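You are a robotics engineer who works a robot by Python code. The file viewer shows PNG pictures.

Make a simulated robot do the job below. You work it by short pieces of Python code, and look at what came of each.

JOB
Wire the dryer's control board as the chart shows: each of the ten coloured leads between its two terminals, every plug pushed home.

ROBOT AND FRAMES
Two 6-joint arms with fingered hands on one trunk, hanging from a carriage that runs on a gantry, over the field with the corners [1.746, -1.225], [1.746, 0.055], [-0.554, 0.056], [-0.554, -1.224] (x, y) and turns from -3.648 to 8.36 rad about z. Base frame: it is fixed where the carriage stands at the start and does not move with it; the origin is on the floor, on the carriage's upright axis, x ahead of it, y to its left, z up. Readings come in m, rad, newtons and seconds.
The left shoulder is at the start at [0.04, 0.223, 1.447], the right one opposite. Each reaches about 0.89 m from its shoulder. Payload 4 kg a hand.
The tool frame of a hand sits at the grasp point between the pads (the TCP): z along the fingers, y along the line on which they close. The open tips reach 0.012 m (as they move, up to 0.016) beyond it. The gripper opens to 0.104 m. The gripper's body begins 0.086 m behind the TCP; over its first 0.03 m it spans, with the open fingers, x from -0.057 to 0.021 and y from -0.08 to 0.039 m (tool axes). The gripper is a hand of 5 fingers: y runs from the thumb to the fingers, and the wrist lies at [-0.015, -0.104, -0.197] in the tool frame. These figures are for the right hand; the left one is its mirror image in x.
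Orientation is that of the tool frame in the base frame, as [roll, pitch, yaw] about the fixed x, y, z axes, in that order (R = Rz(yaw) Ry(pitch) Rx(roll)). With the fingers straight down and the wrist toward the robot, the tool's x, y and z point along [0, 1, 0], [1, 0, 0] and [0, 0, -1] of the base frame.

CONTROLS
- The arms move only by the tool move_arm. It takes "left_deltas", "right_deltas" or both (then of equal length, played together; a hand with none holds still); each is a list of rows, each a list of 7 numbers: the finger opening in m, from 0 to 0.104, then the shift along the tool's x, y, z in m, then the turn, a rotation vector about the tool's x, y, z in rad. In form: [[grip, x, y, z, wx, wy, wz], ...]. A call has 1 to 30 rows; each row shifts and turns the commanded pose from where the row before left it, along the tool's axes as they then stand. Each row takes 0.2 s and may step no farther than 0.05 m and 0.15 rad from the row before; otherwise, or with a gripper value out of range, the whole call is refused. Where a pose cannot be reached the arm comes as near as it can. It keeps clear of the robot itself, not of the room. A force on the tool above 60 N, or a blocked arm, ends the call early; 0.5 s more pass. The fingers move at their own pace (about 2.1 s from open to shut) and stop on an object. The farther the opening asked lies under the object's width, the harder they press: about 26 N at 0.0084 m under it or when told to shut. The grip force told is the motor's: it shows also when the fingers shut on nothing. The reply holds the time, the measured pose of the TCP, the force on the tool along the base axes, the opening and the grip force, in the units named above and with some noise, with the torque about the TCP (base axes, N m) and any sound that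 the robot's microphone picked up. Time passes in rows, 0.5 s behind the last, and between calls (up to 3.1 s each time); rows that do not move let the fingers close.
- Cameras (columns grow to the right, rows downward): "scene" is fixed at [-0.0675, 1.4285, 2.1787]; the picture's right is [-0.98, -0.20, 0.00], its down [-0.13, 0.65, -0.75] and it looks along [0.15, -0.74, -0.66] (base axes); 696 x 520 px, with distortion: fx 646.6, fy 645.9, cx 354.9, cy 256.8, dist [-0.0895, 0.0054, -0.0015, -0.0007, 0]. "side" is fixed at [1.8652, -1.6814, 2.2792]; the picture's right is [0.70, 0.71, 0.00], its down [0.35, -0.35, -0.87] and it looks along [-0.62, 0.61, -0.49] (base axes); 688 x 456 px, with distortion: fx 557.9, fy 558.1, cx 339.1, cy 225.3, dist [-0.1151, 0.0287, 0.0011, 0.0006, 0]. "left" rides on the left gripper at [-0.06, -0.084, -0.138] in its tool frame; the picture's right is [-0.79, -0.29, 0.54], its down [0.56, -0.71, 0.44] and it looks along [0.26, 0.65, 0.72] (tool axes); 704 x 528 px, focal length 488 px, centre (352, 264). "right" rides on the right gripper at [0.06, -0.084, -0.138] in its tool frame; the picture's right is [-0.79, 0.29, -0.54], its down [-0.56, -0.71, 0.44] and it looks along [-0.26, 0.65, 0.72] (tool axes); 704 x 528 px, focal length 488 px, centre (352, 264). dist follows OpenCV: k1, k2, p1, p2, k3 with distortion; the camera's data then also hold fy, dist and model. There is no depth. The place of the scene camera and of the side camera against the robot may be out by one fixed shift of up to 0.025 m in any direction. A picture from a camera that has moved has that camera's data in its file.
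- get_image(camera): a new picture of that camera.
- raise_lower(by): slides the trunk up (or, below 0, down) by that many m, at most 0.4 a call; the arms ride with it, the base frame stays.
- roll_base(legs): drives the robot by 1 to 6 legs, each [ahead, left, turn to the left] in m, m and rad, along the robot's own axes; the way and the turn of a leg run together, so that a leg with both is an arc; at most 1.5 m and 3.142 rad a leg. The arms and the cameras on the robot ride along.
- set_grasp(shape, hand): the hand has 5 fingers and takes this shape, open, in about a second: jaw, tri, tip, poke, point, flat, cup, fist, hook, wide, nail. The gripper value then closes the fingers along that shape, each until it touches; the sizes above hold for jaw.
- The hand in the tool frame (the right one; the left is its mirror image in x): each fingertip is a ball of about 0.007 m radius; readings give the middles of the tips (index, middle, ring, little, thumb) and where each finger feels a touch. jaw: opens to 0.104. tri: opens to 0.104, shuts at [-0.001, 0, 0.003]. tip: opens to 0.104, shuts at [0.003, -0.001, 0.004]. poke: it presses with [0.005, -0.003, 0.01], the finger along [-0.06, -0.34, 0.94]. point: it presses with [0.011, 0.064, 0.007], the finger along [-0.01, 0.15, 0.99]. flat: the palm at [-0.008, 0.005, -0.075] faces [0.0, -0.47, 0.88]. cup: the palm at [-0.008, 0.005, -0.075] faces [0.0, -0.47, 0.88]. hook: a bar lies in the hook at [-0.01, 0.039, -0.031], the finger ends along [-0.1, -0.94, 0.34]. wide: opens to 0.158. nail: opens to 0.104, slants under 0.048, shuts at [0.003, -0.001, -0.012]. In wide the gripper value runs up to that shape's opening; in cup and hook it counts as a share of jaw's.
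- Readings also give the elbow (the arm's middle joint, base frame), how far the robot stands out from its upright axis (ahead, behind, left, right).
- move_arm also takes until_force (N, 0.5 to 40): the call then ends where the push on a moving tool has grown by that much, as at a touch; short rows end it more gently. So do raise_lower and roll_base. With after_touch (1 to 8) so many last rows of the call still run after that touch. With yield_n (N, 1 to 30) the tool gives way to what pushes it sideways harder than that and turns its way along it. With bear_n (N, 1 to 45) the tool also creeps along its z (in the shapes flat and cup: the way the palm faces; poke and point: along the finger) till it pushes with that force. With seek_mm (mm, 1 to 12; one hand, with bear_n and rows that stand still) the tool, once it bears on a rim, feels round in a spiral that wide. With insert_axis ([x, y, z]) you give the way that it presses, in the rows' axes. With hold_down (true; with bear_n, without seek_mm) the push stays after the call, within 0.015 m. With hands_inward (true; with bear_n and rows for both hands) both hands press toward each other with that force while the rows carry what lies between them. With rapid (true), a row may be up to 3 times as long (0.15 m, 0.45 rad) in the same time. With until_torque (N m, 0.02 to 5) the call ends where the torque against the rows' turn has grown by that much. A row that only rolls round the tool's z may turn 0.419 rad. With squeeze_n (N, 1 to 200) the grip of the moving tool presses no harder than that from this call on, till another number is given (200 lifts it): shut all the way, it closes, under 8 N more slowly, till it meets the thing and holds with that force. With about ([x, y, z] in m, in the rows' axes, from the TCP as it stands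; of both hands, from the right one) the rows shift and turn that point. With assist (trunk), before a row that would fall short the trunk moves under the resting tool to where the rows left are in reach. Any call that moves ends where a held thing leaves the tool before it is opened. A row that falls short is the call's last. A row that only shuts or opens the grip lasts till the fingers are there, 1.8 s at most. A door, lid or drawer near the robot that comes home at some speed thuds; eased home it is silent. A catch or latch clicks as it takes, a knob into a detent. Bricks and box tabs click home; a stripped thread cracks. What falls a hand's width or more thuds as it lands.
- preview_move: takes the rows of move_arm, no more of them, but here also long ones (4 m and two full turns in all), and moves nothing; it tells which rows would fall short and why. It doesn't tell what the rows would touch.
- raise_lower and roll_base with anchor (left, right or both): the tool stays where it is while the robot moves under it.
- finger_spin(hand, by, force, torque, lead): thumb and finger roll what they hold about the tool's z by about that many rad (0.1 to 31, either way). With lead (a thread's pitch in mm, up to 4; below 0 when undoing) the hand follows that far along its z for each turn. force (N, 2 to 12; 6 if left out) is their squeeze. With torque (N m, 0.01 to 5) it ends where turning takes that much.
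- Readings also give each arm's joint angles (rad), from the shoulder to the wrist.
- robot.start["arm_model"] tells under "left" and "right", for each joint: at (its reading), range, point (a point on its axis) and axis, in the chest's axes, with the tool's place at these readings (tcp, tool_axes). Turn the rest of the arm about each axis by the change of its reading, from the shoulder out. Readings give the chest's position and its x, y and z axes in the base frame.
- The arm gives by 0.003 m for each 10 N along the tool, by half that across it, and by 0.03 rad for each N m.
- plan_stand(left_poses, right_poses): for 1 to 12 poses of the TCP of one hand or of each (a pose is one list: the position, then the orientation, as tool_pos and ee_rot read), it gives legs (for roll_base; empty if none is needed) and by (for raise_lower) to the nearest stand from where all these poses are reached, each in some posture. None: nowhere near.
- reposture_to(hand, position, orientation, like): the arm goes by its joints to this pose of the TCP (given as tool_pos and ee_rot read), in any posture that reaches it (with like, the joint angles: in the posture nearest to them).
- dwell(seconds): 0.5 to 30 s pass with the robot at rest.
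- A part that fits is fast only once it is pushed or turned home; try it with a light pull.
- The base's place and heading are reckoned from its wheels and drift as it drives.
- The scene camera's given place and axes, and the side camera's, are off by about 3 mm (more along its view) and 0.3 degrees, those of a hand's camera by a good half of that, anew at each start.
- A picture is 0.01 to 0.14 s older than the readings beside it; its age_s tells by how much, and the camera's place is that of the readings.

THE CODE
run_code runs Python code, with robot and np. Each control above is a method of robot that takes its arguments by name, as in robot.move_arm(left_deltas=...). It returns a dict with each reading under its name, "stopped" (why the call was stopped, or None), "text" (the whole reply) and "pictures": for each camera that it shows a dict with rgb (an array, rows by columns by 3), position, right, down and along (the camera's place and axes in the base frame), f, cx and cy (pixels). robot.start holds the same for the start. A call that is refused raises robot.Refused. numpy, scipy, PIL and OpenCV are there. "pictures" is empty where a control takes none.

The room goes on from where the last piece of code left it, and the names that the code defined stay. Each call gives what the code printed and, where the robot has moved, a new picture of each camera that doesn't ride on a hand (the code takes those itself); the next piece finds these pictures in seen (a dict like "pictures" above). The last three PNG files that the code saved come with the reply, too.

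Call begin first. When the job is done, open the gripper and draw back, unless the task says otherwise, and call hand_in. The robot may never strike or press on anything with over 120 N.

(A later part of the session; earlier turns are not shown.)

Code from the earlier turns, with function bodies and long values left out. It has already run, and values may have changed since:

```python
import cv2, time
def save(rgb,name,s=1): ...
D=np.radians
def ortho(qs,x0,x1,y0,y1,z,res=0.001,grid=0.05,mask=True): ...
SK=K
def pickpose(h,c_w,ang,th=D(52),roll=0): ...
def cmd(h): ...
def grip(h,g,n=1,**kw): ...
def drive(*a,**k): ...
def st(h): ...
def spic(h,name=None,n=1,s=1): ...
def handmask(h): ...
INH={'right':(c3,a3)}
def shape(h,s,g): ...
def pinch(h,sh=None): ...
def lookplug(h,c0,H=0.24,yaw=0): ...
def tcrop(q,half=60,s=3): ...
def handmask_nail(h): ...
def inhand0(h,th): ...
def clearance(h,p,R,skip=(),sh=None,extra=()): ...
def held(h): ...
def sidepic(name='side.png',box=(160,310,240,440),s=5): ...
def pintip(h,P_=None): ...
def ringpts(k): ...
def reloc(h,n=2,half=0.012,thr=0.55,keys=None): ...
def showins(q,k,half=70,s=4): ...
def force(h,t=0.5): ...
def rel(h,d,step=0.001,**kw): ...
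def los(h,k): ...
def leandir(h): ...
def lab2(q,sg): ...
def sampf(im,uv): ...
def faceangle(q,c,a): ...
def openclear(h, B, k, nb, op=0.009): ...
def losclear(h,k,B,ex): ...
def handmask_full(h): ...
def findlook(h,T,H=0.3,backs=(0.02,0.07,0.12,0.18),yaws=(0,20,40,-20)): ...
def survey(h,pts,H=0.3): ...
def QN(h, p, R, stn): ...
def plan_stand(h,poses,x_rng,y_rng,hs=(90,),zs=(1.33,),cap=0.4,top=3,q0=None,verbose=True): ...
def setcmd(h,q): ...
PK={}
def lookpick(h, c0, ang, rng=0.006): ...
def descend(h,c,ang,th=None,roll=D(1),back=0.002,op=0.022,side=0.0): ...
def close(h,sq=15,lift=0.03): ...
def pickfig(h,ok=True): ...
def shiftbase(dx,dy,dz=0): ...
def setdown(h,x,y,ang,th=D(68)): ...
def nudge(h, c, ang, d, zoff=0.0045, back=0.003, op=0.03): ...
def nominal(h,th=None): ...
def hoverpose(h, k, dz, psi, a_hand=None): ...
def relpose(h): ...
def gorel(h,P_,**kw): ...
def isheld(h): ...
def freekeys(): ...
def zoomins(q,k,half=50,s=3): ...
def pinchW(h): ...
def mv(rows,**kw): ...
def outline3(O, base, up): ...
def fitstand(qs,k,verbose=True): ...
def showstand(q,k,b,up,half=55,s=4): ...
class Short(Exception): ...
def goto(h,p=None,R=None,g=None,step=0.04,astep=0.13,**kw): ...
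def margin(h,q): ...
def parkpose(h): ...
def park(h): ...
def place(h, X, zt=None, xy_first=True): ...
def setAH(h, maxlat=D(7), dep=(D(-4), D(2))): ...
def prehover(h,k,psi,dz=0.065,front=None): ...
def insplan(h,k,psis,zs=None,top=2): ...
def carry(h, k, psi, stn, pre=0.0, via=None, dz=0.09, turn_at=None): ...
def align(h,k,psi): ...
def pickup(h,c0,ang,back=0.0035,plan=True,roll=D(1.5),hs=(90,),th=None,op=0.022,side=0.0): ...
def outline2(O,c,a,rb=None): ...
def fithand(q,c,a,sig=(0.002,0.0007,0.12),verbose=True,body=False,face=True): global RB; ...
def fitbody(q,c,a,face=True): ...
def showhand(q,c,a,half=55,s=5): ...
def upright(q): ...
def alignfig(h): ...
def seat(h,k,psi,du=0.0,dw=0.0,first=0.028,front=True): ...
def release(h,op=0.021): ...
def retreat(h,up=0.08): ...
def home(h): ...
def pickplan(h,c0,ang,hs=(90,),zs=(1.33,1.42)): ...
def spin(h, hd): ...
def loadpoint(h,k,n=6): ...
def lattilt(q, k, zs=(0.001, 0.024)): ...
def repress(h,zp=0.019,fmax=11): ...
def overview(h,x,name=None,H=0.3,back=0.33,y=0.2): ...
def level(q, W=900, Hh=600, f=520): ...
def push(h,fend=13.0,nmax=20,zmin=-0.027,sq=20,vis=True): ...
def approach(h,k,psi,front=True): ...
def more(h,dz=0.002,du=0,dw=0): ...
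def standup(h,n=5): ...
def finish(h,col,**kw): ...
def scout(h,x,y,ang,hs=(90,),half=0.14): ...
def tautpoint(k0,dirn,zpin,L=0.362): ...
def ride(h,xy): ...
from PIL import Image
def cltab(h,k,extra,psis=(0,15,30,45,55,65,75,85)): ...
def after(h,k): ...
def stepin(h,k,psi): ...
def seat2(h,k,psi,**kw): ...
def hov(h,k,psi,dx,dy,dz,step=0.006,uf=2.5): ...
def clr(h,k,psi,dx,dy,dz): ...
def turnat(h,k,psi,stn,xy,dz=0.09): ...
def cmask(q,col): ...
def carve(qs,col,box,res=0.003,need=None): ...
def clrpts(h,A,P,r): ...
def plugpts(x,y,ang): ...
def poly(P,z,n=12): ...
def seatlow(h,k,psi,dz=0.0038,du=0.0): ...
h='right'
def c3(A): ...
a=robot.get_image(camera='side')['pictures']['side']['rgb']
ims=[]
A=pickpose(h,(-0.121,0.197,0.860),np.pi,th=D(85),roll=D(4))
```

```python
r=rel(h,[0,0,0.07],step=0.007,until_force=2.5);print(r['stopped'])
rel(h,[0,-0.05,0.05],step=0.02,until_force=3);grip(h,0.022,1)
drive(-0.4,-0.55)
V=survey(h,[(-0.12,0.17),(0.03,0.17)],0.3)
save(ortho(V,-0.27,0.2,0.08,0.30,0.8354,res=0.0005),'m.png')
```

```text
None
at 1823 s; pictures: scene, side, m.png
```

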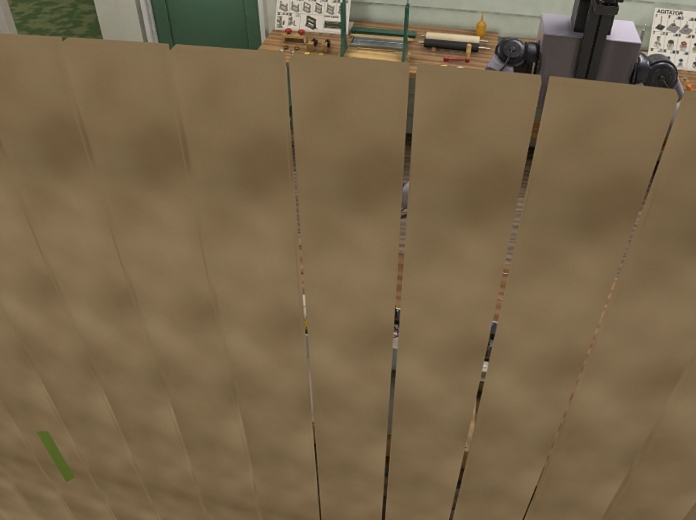

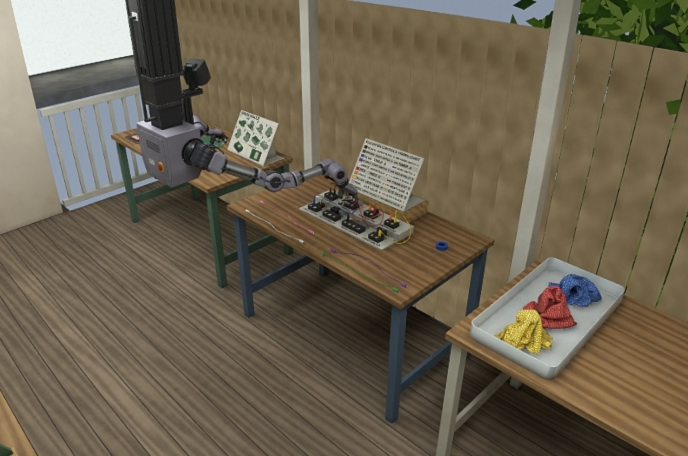

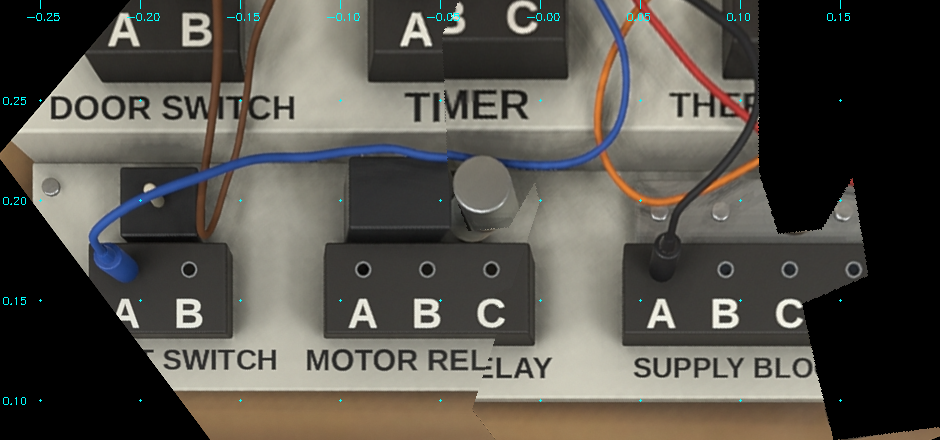

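```python
park('right')
pickup('left',(0.016,-0.124),D(0))
```

```text
stand [ 0.33 -0.65  1.57  1.33] margin 0.44 q [ 0.12  0.27  0.    1.5   0.57 -0.97  0.32]
  stand [ 0.4  -0.72  1.57  1.33] margin 0.52 q [ 0.42  0.35  0.    1.05  0.75 -0.92  0.09]
plug [ 0.0116 -0.1243  0.808 ] 2.7 6.4
STOPPED: stopped in row 9 (left hand): the force on the tool changed by as much as was asked; the commanded pose now lies on the row's line, as far along as the tool got
  F [0.6, -0.7, 0.0] w 0.0217 gf 0.0 tips [-0.0075, 0.0167, -0.0104] [-0.0011, -0.019, -0.0132] [('left_touch', [None, None, None, None, [0.0036, -0.0133, -0.006]])]
  tips z 0.8085 0.8104
  F [-0.2, -0.1, 3.9] w 0.0067 gf 15.5 tips [-0.0068, 0.0079, -0.0121] [-0.0004, -0.0134, -0.0139] [('left_touch', [[-0.0052, 0.0037, -0.0098], None, None, None, [-0.0012, -0.0083, -0.0082]])]
  F [-0.8, -0.2, -0.9] w 0.0065 gf 6.5 tips [-0.0068, 0.0079, -0.0121] [-0.0002, -0.0141, -0.0128] [('left_touch', [[-0.005, 0.0032, -0.0108], None, None, None, [-0.0021, -0.0078, -0.0117]])]
  inhand ang [-3.8 -1.9] score 3.02 face 0.0 rb 6.34 c [-7.4 -5.3 -7.9] a [-0.87  -0.274  0.409]
at 1846 s; pictures: scene, side, m.png
```

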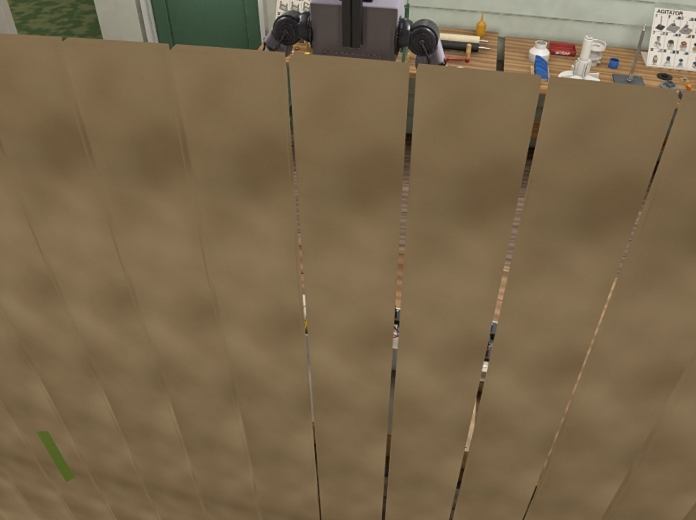

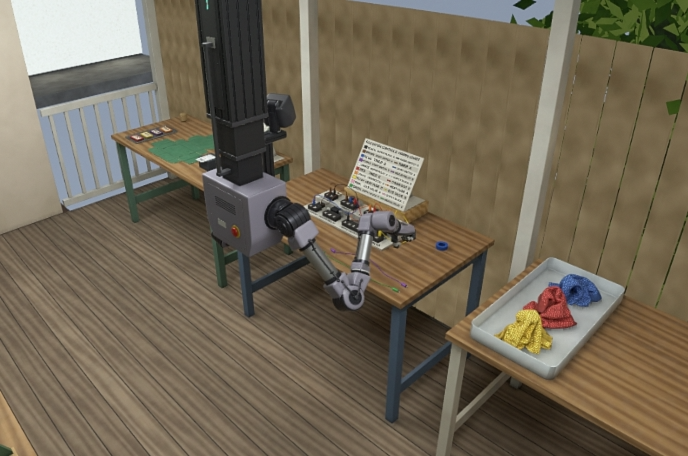

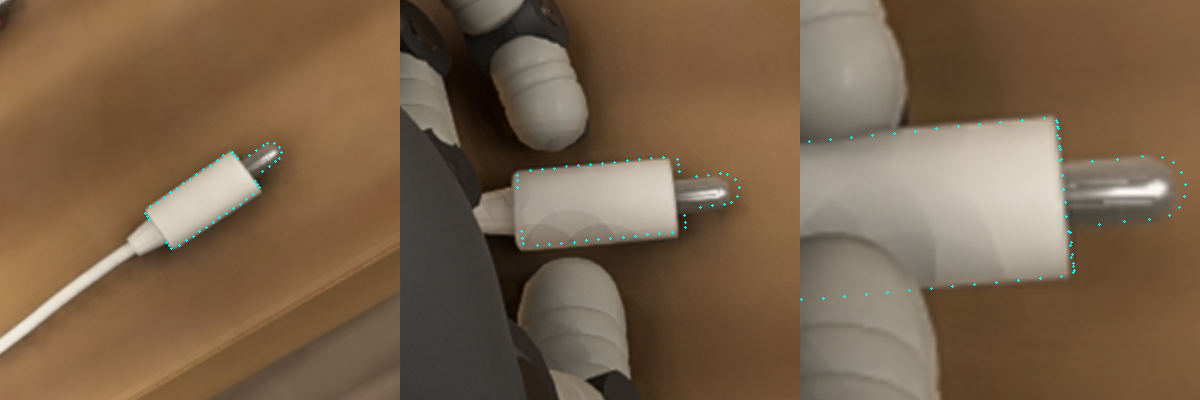

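```python
h='left';k='supB'
ride(h,(0.15,-0.085));ride(h,(0.32,-0.08))
o=insplan(h,k,[65,70,55])
Hr,mid=turnat(h,k,o[2],o[3],(0.16,-0.03),0.09)
carry(h,k,o[2],o[3],turn_at=(0.16,-0.03))
align(h,k,o[2]);save(np.hstack([upright(PK['qa']),cv2.resize(np.ascontiguousarray(np.rot90(showhand(PK['qa'],*INH[h],50,4),-1)),(704,704))]),'a.png')
```

```text
psi -70 stand [ 0.42 -0.41  1.57  1.33] margin 0.36 q [ 0.03  0.3   0.    1.56  1.21 -0.41 -2.01]
  psi -70 stand [ 0.42 -0.47  1.57  1.33] margin 0.4 q [ 0.23  0.27  0.    1.33  1.28 -0.45 -2.14]
stand for turn [ 0.4902 -0.553 ] hand then at [ 0.1733 -0.0223]
  turned at [ 0.1518 -0.035   0.9523] [-0.23   0.417  0.     2.039  0.728 -0.456 -1.377]
register ['gasA', 'supB', 'supC', 'supD'] corr mm/mrad [2.2 2.1 0.2 0.9] maxres 0.17
  reloc vs cmd mm [-1.  -2.8  0.7] [-1. -3.  5.]
  inhand ang [0.5 0.5] score 3.36 face 0.1 rb 6.26 c [-6.8 -5.  -7.6] a [-0.869 -0.266  0.417]
  lean in hand lat,depth [0.  3.6]
at 1863 s; pictures: scene, side, a.png
```

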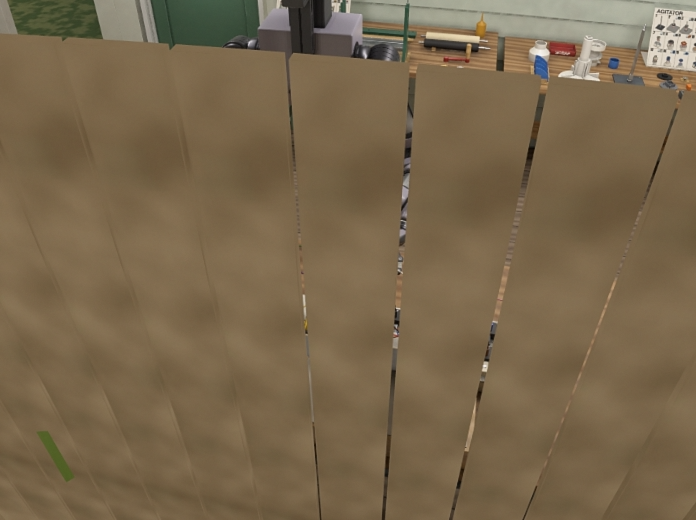

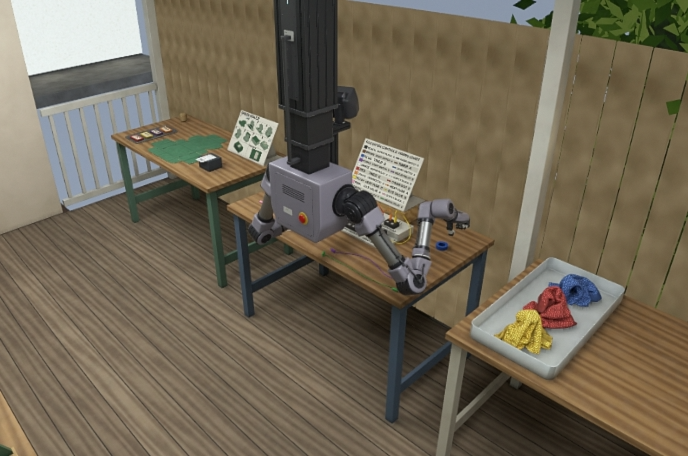

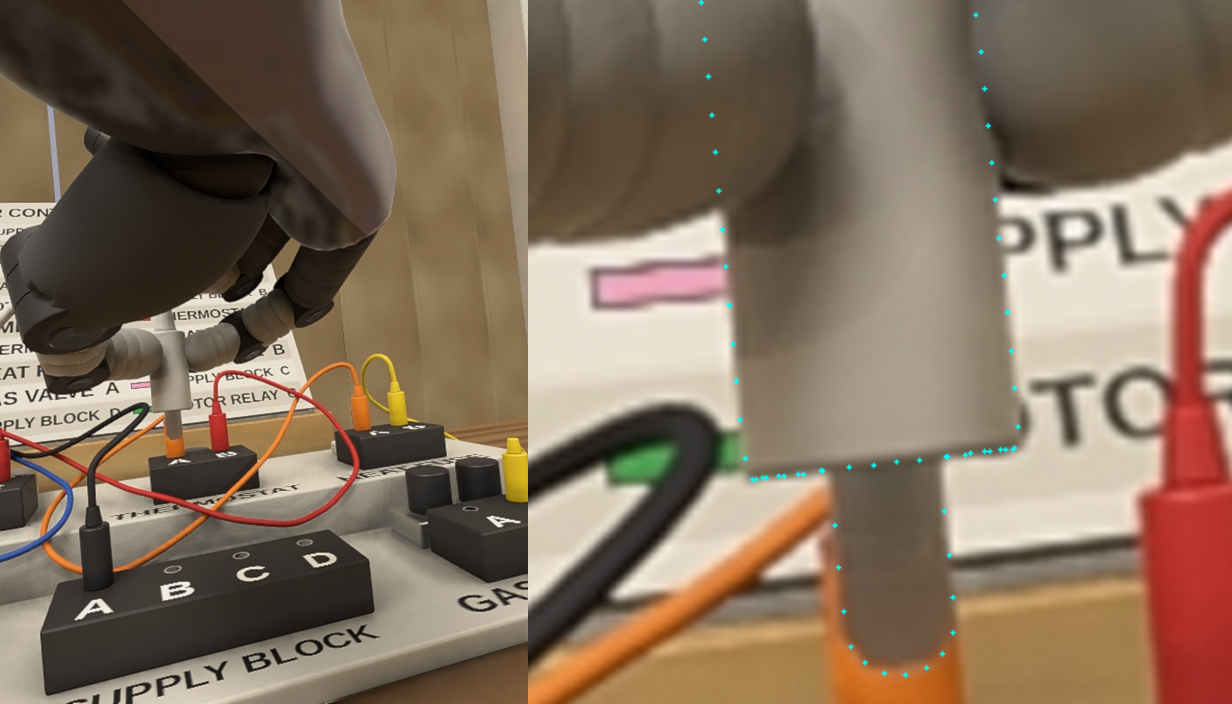

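```python
stepin(h,k,o[2]);Image.open('m.png').resize((792,528)).save('a.png')
seat2(h,k,o[2])
```

```text
None [-0.68 -0.07 -0.34]
register ['supB', 'supC', 'supD'] corr mm/mrad [-1.1  0.6 -0.6 -0.3] maxres 0.1
  reloc vs cmd mm [ 0.6  1.5 -1. ] [-1.  5. -1.]
  clearance [(5, 'thumb', 'sup'), (10, 'tips', 'sup'), (15, 'index', 'sup'), (17, 'cam', 'table')]
register ['supB', 'supC', 'supD'] corr mm/mrad [-0.5 -0.9 -0.4 -0. ] maxres 0.07
  reloc vs cmd mm [-0.1  0.2  0.6] [ 5. -3. -2.]
  inhand ang [-3.8 -2.2] score 3.04 face 4.6 rb 6.4 c [-6.9 -4.9 -7.7] a [-0.883 -0.307  0.355]
  seat force u,w,z [-0.2  0.6  1.8] F0 [ 0.11 -0.08 -0.03] tilt u,w deg [-7.   1.2] slip -0.7 tip [ 0.1 -0.  -2.8]
at 1876 s; pictures: scene, side, a.png, m.png
```

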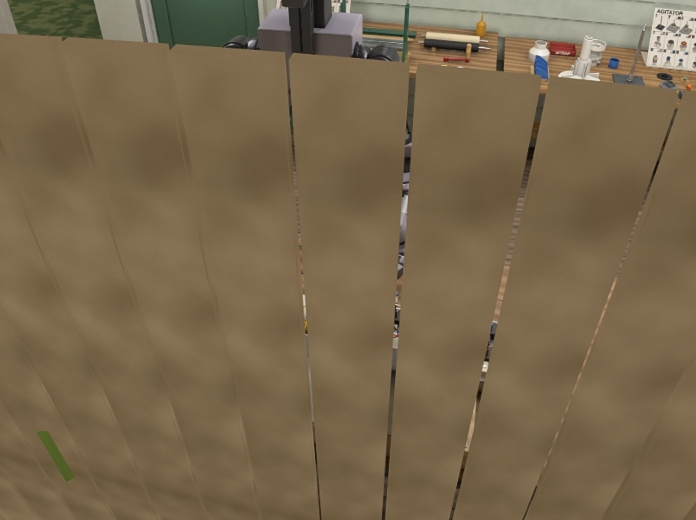

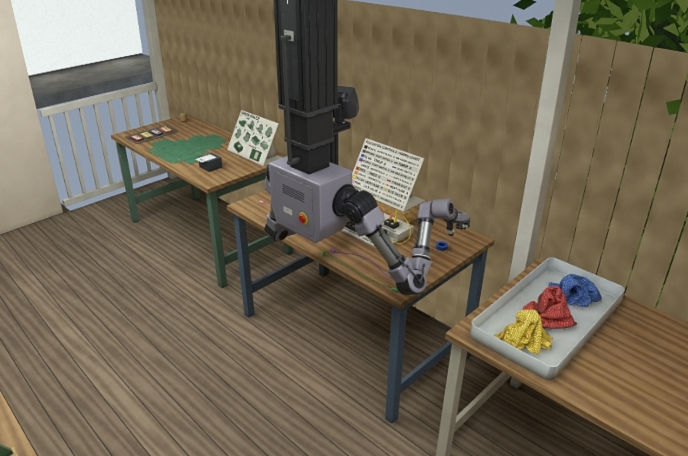

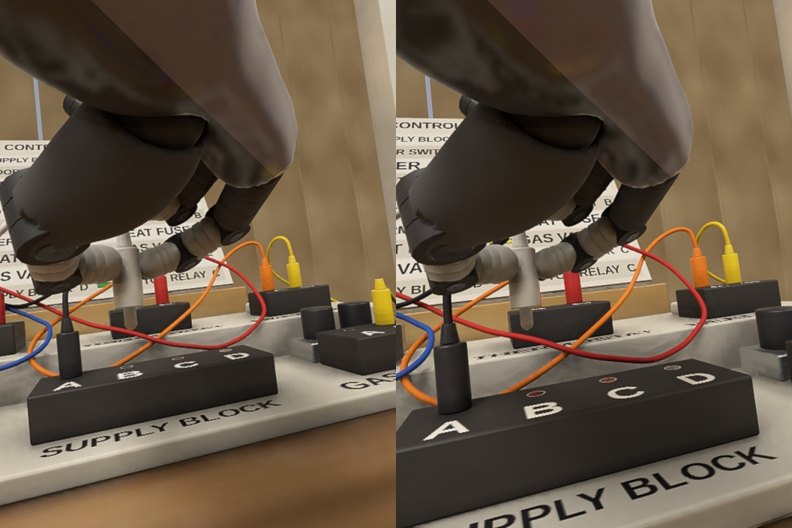

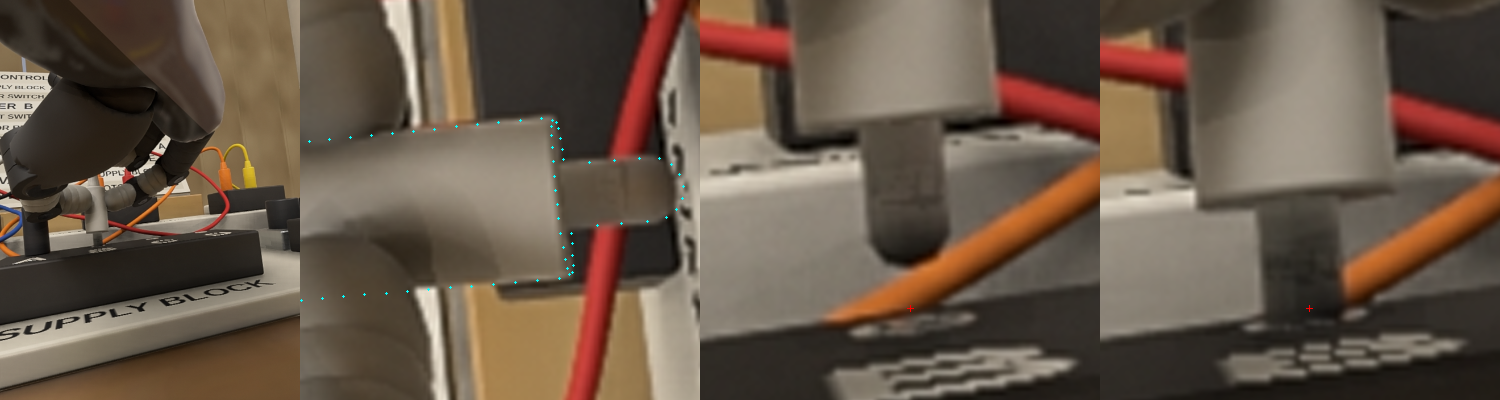

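```python
finish(h,'white')
```

```text
standup t(-7,1) F(-0.2,1.0,1.4) | t(-5,1) F(0.6,1.2,2.5) | t(-2,-0) F(1.4,0.2,3.2) | t(-2,-1) F(1.6,0.1,3.3) | t(2,-0) F(1.8,0.1,2.4)
d2.8 F(1,1,4.7) t(2,-1) | d3.8 F(1,1,6.4) t(1,-0) | d6.0 F(1,1,7.3) t(1,-1) | d3.6 F(1,2,8.6) t(-0,-1) | d4.5 F(1,2,9.7) t(1,-0) | d8.3 F(1,2,8.5) t(-1,-0) | d9.3 F(1,2,8.8) t(0,-0) | d11.6 F(1,1,10.8) t(0,-1) | d11.7 F(2,0,13.3) t(0,-1)
  side lean -0.4
at 1897 s; pictures: scene, side, m.png
```

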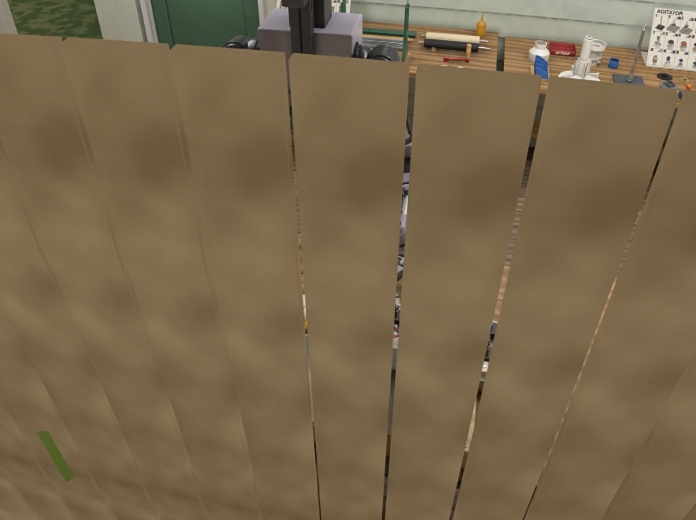

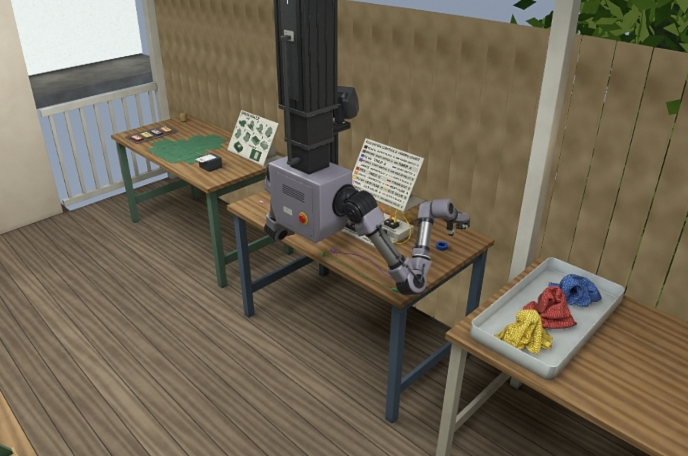

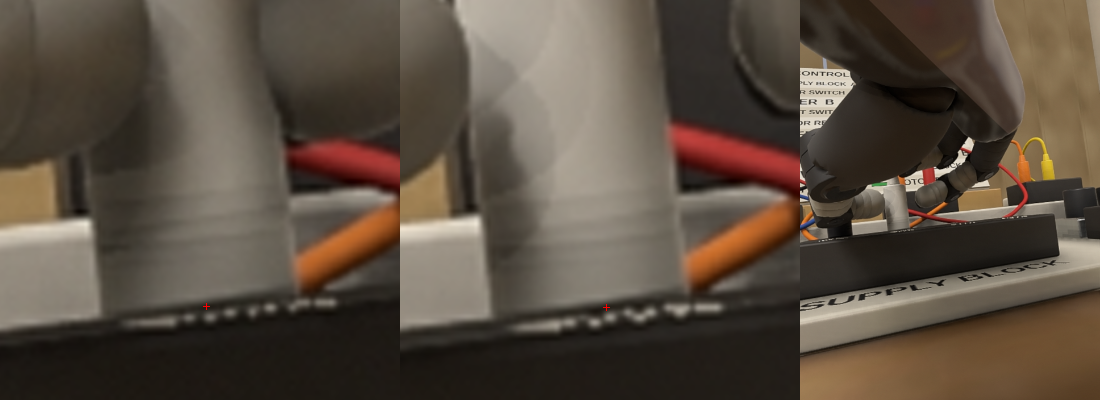

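```python
after(h,k)
scout('right',-0.14,-0.09,D(185),half=0.18)
```

```text
supB base mm [ 0.  -0.2 -0.7] lean x,y deg [-0.5 -0.5] 3.35
  stand [-0.45 -0.69  1.57  1.33] margin 0.41 q [ 0.39  0.24  0.    1.15  0.65 -0.97  0.1 ]
  stand [-0.45 -0.62  1.57  1.33] margin 0.46 q [ 0.15  0.29  0.    1.47  0.65 -1.    0.21]
at 1921 s; pictures: scene, side, a.png, m.png
```

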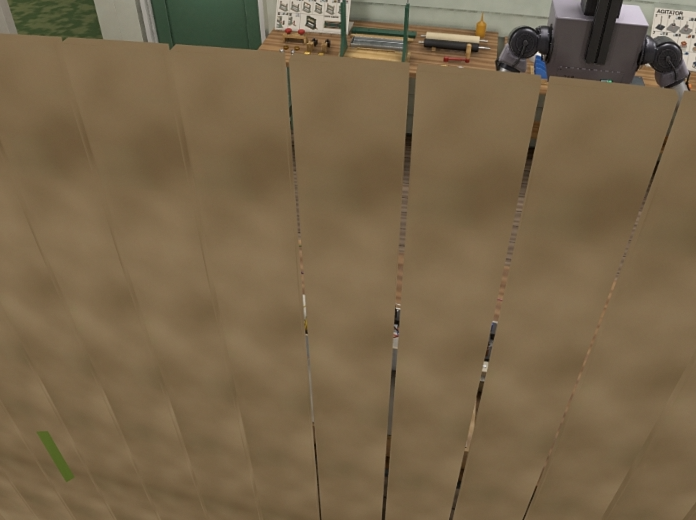

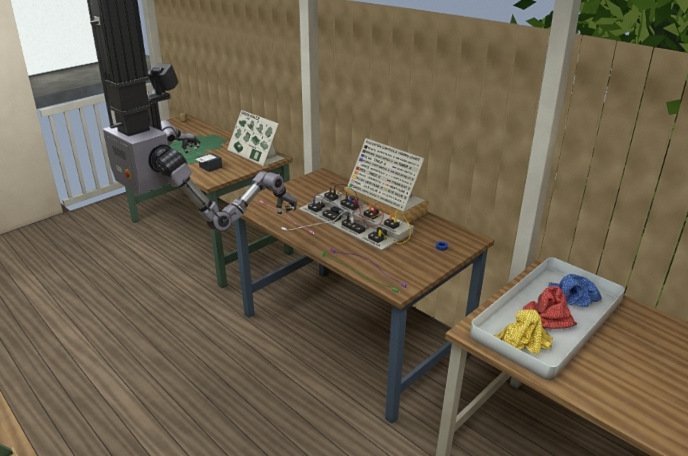

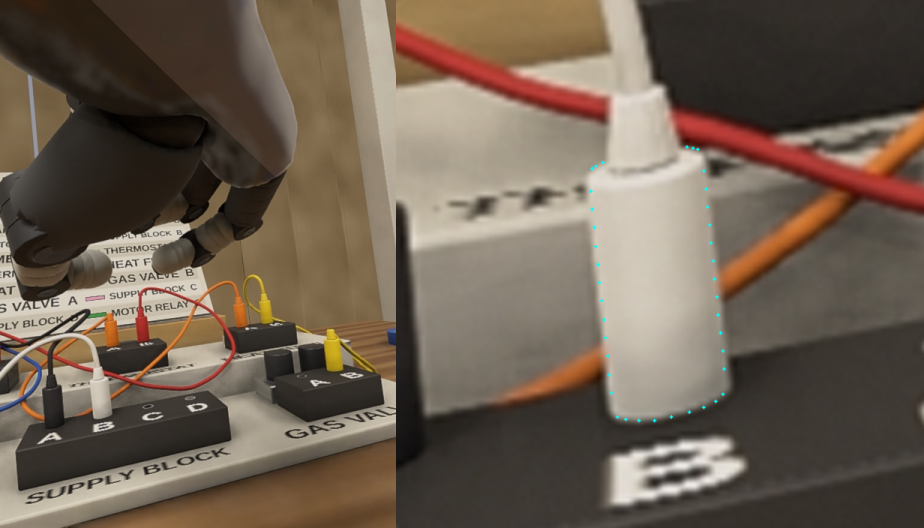

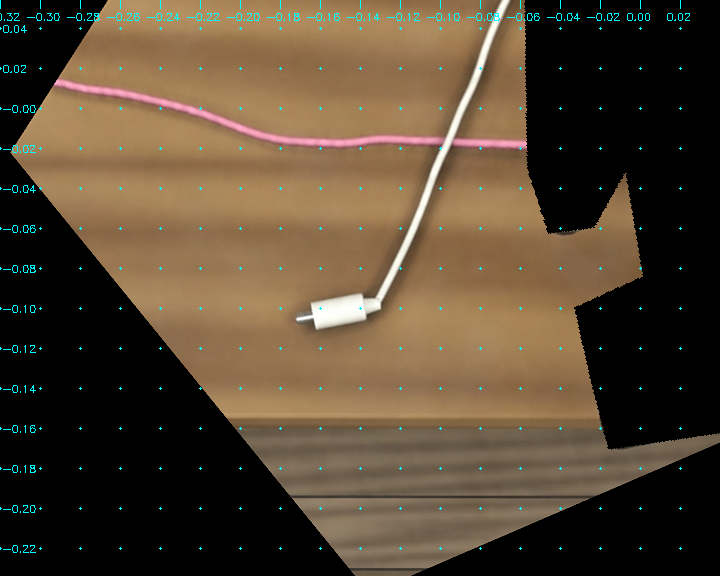

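```python
h='right';k='motorA'
pickup(h,(-0.151,-0.101),D(190),plan=False,th=D(65),op=0.022);print(force(h))
o=insplan(h,k,[65,70,55])
```

```text
plug [-0.1516 -0.102   0.808 ] 190.4 6.8
STOPPED: stopped in row 9 (right hand): the force on the tool changed by as much as was asked; the commanded pose now lies on the row's line, as far along as the tool got
  F [-0.1, -0.8, 1.5] w 0.0217 gf 0.1 tips [0.0073, 0.0171, -0.0119] [0.0001, -0.019, -0.0126] [('right_touch', [None, None, None, None, [-0.0041, -0.0135, -0.0061]])]
  tips z 0.8082 0.8076
  F [-0.2, 0.0, 3.5] w 0.0073 gf 14.7 tips [0.0067, 0.0077, -0.0119] [0.0001, -0.0137, -0.0137] [('right_touch', [[0.0048, 0.003, -0.0122], None, None, None, [0.0004, -0.0082, -0.01]])]
  F [-0.6, -0.7, 0.3] w 0.0072 gf 7.0 tips [0.0065, 0.0083, -0.0112] [0.0, -0.0139, -0.0128] [('right_touch', [[0.005, 0.0045, -0.013], None, None, None, [0.0022, -0.0082, -0.0119]])]
  inhand ang [ 0.3 -2.2] score 3.18 face 1.8 rb 6.35 c [ 6.1 -3.4 -9.2] a [ 0.866 -0.279  0.416]
[0.29 0.22 0.13]
  psi 65 stand [-0.48 -0.53  1.57  1.33] margin 0.4 q [ 0.51  0.33  0.    0.89  1.62 -0.45 -2.48]
  psi 70 stand [-0.42 -0.47  1.57  1.33] margin 0.4 q [ 0.23  0.27  0.    1.32  1.3  -0.45 -2.15]
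at 1935 s; pictures: scene, side, m.png
```

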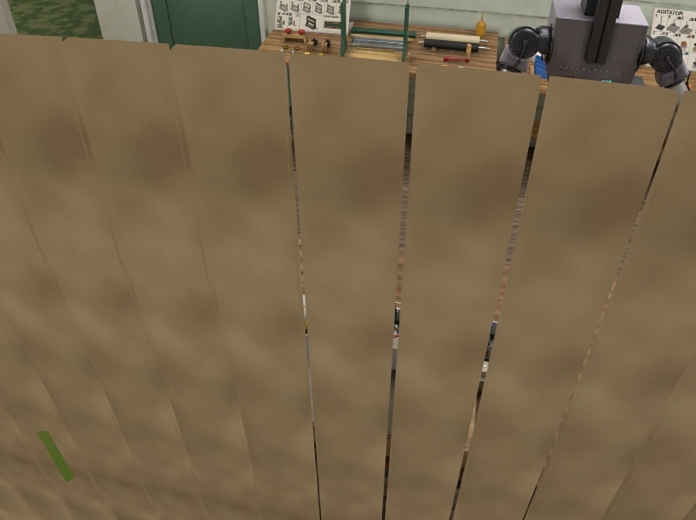

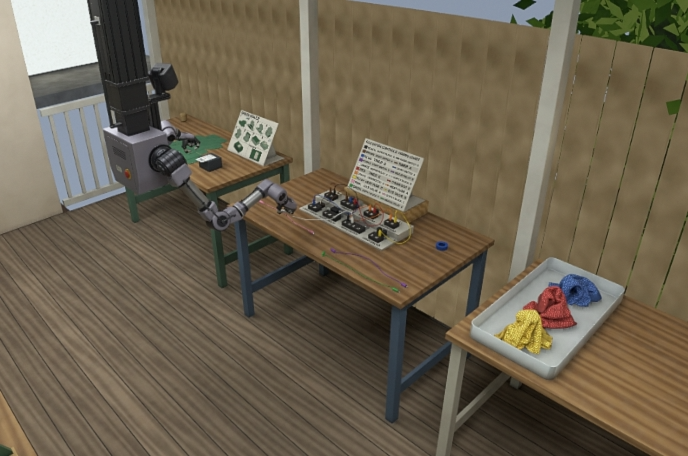

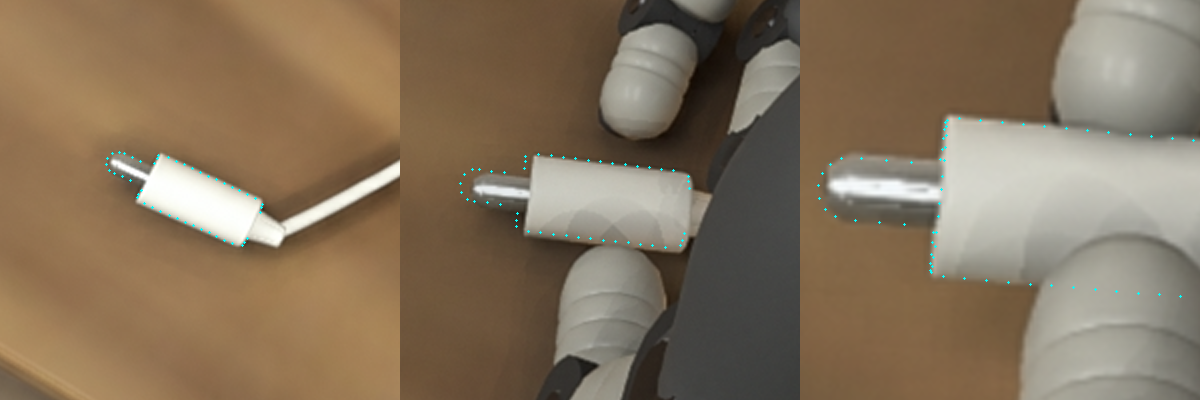

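```python
ride(h,(-0.11,-0.03))
Hr,mid=turnat(h,k,o[2],o[3],(-0.11,0.0),0.15)
drive(mid[0],mid[1],np.pi/2);gorel(h,Hr,step=0.02,astep=0.09);print(pintip(h),isheld(h))
def arm_to(h,xyz,step=0.012,uf=3.5):
    r=rel(h,np.array(xyz)-pintip(h,cmd(h)),step=step,until_force=uf)
    if r['stopped'] or not isheld(h): print(force(h));raise Short('touch')
drive(*o[3]);print(pintip(h))
ims=[]
for P_ in [(-0.18,0.13,0.985),(-0.175,0.23,0.985),(-0.10,0.25,0.985),(-0.09,0.22,0.95)]:
    arm_to(h,P_);ims.append(cv2.resize(upright(spic(h)),(396,528),interpolation=cv2.INTER_AREA))
save(np.hstack(ims),'m.png')
a=robot.get_image(camera='side')['pictures']['side']['rgb'];save(cv2.resize(np.ascontiguousarray(a[170:250,290:400]),None,fx=7,fy=7,interpolation=cv2.INTER_CUBIC),'b.png')
```

```text
stand for turn [-0.5027 -0.6426] hand then at [-0.2116 -0.0441]
[-0.1325  0.0008  0.9862] True
[-0.0847  0.0952  0.987 ]
at 1964 s; pictures: scene, side, m.png, b.png
```

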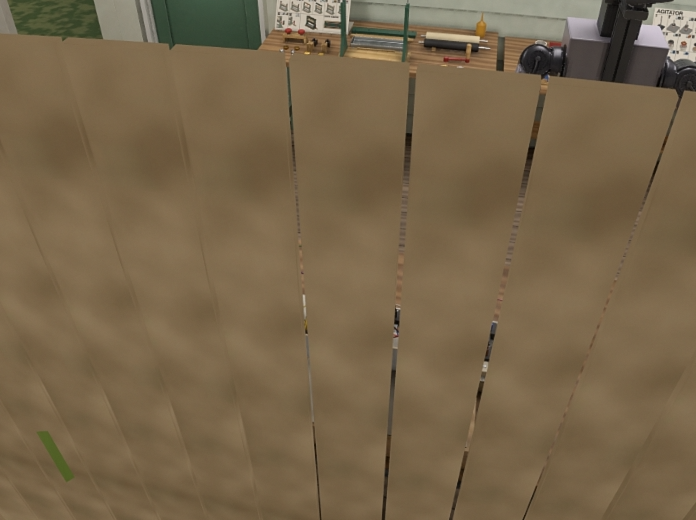

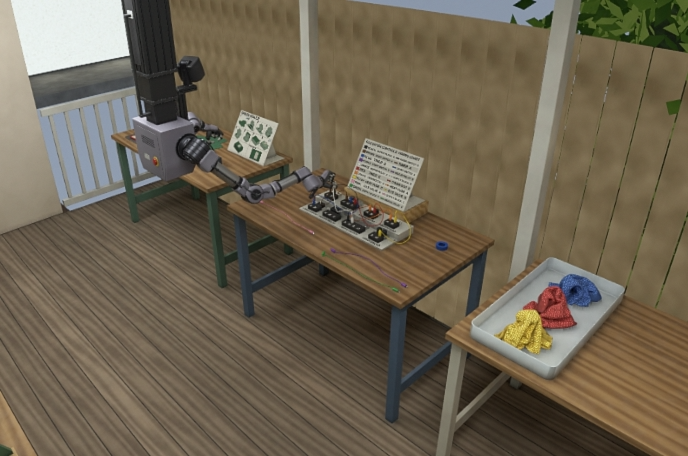

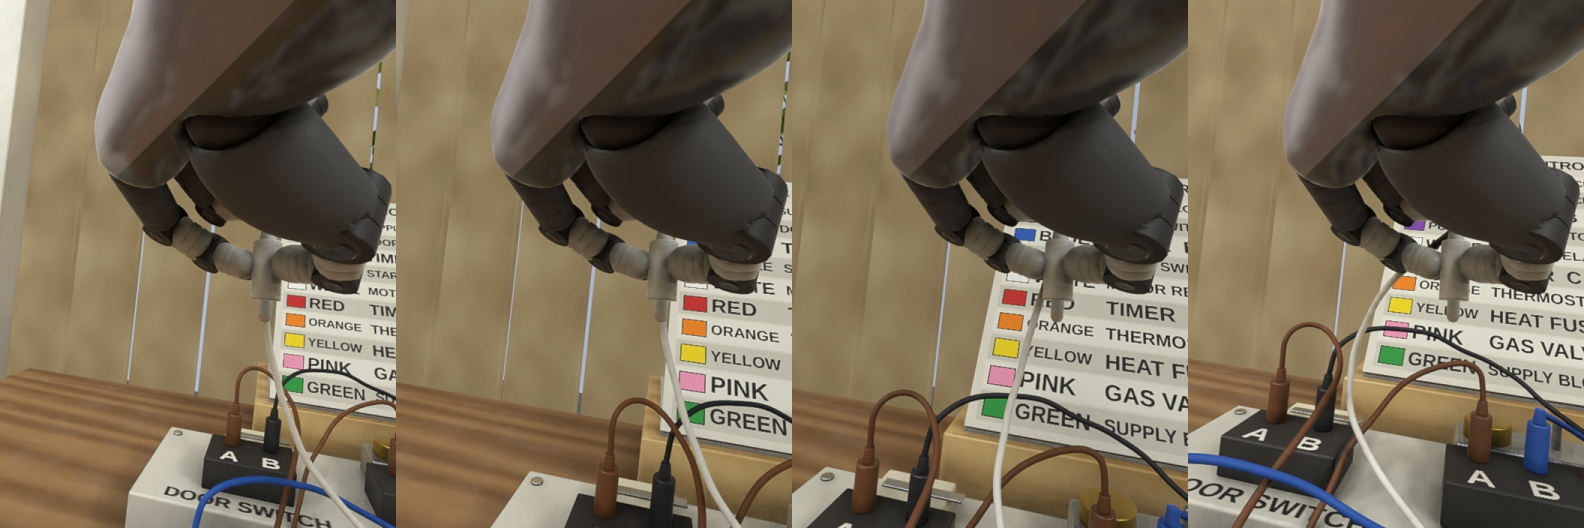

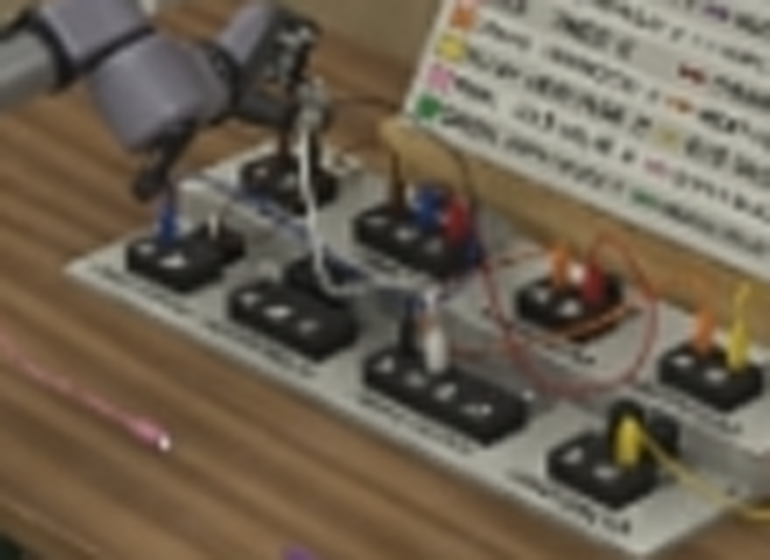

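```python
q1=hov(h,k,o[2],0,0.01,0.075,step=0.01,uf=3.5)
q2=hov(h,k,o[2],0,0.0,0.045,step=0.008,uf=3.5)
q=reloc(h,half=0.015,keys=['motorA','motorB','motorC','startB']);INH[h]=fithand(q,*INH[h]);setAH(h);PK['qa']=q
q3=hov(h,k,o[2],0,0.0,0.028,step=0.006,uf=3.5)
save(np.hstack([upright(x)[150:] for x in (q1,q2,q3)]),'m.png')
```

```text
register ['motorA', 'motorB', 'startB'] corr mm/mrad [ 0.7 -1.5  1.8 -4. ] maxres 0.42
  reloc vs cmd mm [-2.2  1.  -0.6] [-1. -2. -0.]
  inhand ang [-0.9 -2.2] score 2.95 face 1.9 rb 6.37 c [ 5.6 -3.6 -9.3] a [ 0.848 -0.313  0.429]
  lean in hand lat,depth [3. 4.]
at 1971 s; pictures: scene, side, m.png
```

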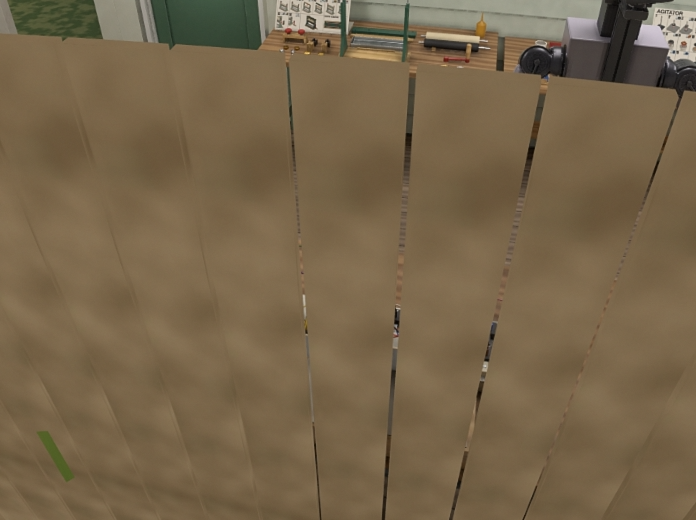

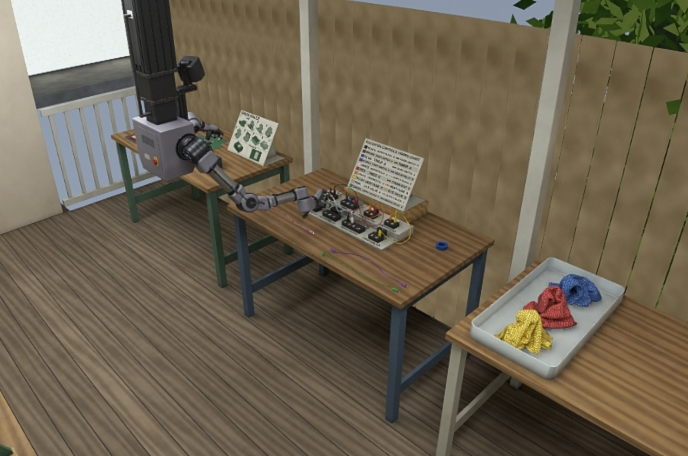

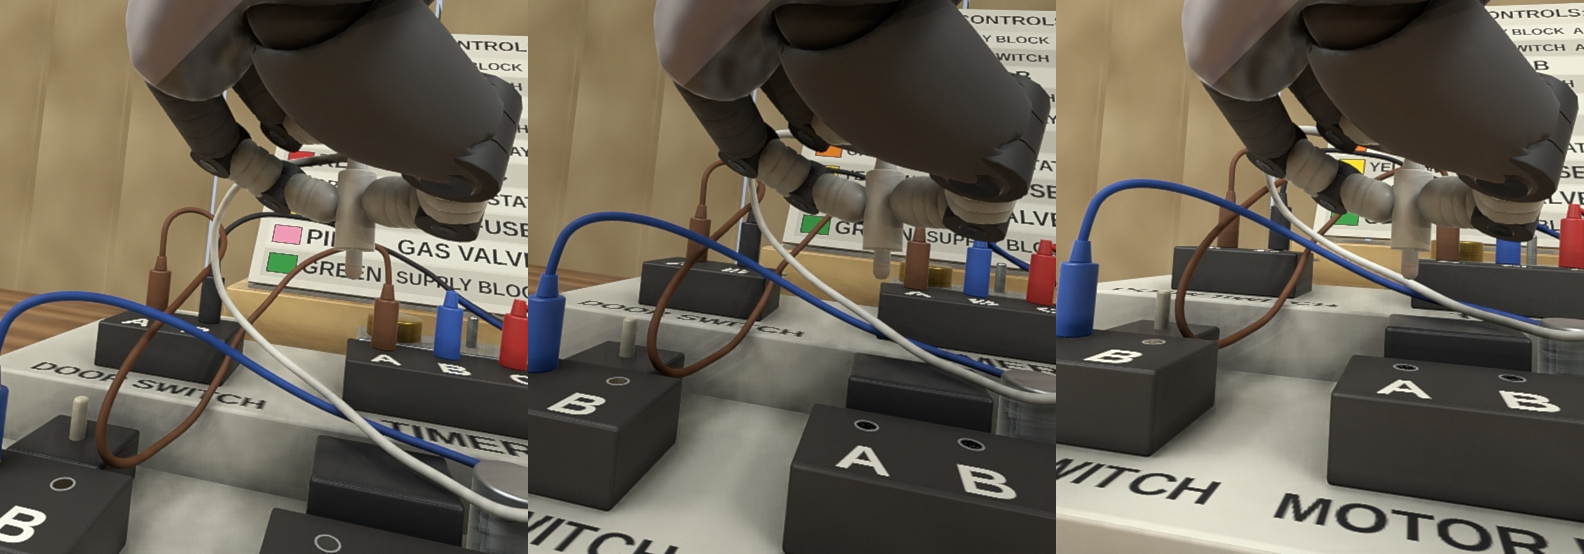

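```python
reloc(h,keys=freekeys());seat2(h,k,o[2])
```

```text
register ['startB', 'motorA', 'motorB'] corr mm/mrad [-1.1  0.   0.2  1.5] maxres 0.11
  reloc vs cmd mm [ 1.  -0.3 -0.8] [4. 4. 2.]
  clearance [(2, 'thumb', 'motor'), (7, 'tips', 'motor'), (15, 'cam', 'table'), (16, 'index', 'motor')]
register: no rings
  inhand ang [ 7.5 -4.3] score 2.94 face 10.0 rb 6.41 c [ 6.2 -3.7 -8.5] a [ 0.87  -0.39   0.302]
  seat force u,w,z [0.1 0.3 2.6] F0 [ 0.15 -0.24 -0.35] tilt u,w deg [-7.7 -1. ] slip -1.1 tip [ 0.5  1.2 -0.5]
at 1977 s; pictures: scene, side, m.png
```

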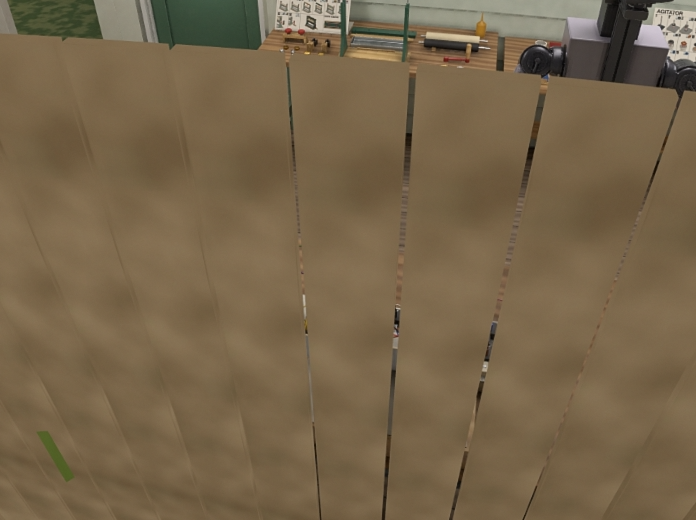

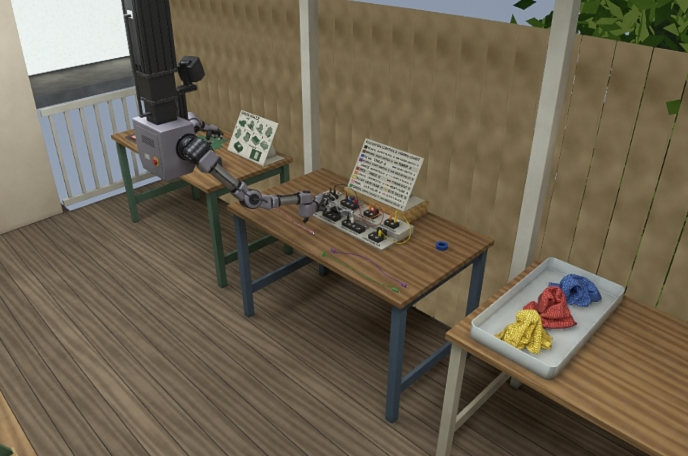

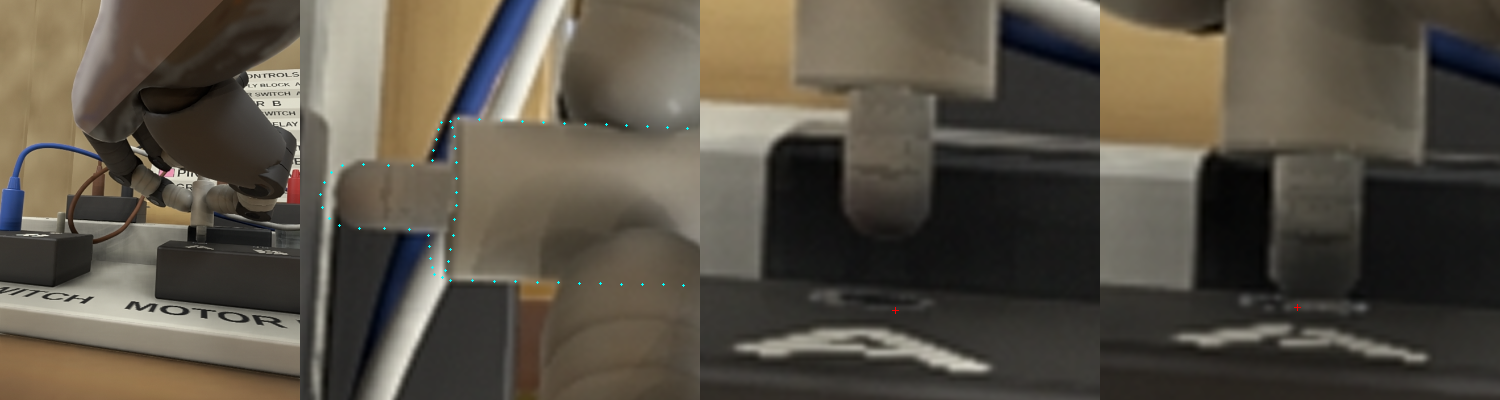

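```python
rel(h,[0,0,0.007],step=0.002);q=spic(h,n=2)
c0=np.array([5.6,-3.6,-9.3])/1e3;a0=np.array([0.848,-0.313,0.429]);a0/=np.linalg.norm(a0)
INH[h]=fithand(q,c0,a0);im=showhand(q,*INH[h],50,4)
print(((pintip(h,q['tool'])-SK[k])*1e3).round(1))
qq=hov(h,k,o[2],0,0,0.004,step=0.002);print(((pintip(h,qq['tool'])-SK[k])*1e3).round(1))
save(np.hstack([im,zoomins(q,k,40,5),zoomins(qq,k,40,5)]),'m.png')
```

```text
inhand ang [ 2.3 -0.6] score 2.85 face 4.0 rb 6.53 c [ 5.5 -4.4 -9.6] a [ 0.861 -0.326  0.391]
[0.1 1.2 5.8]
[-1.1 -0.5  4.6]
at 1980 s; pictures: scene, side, m.png
```

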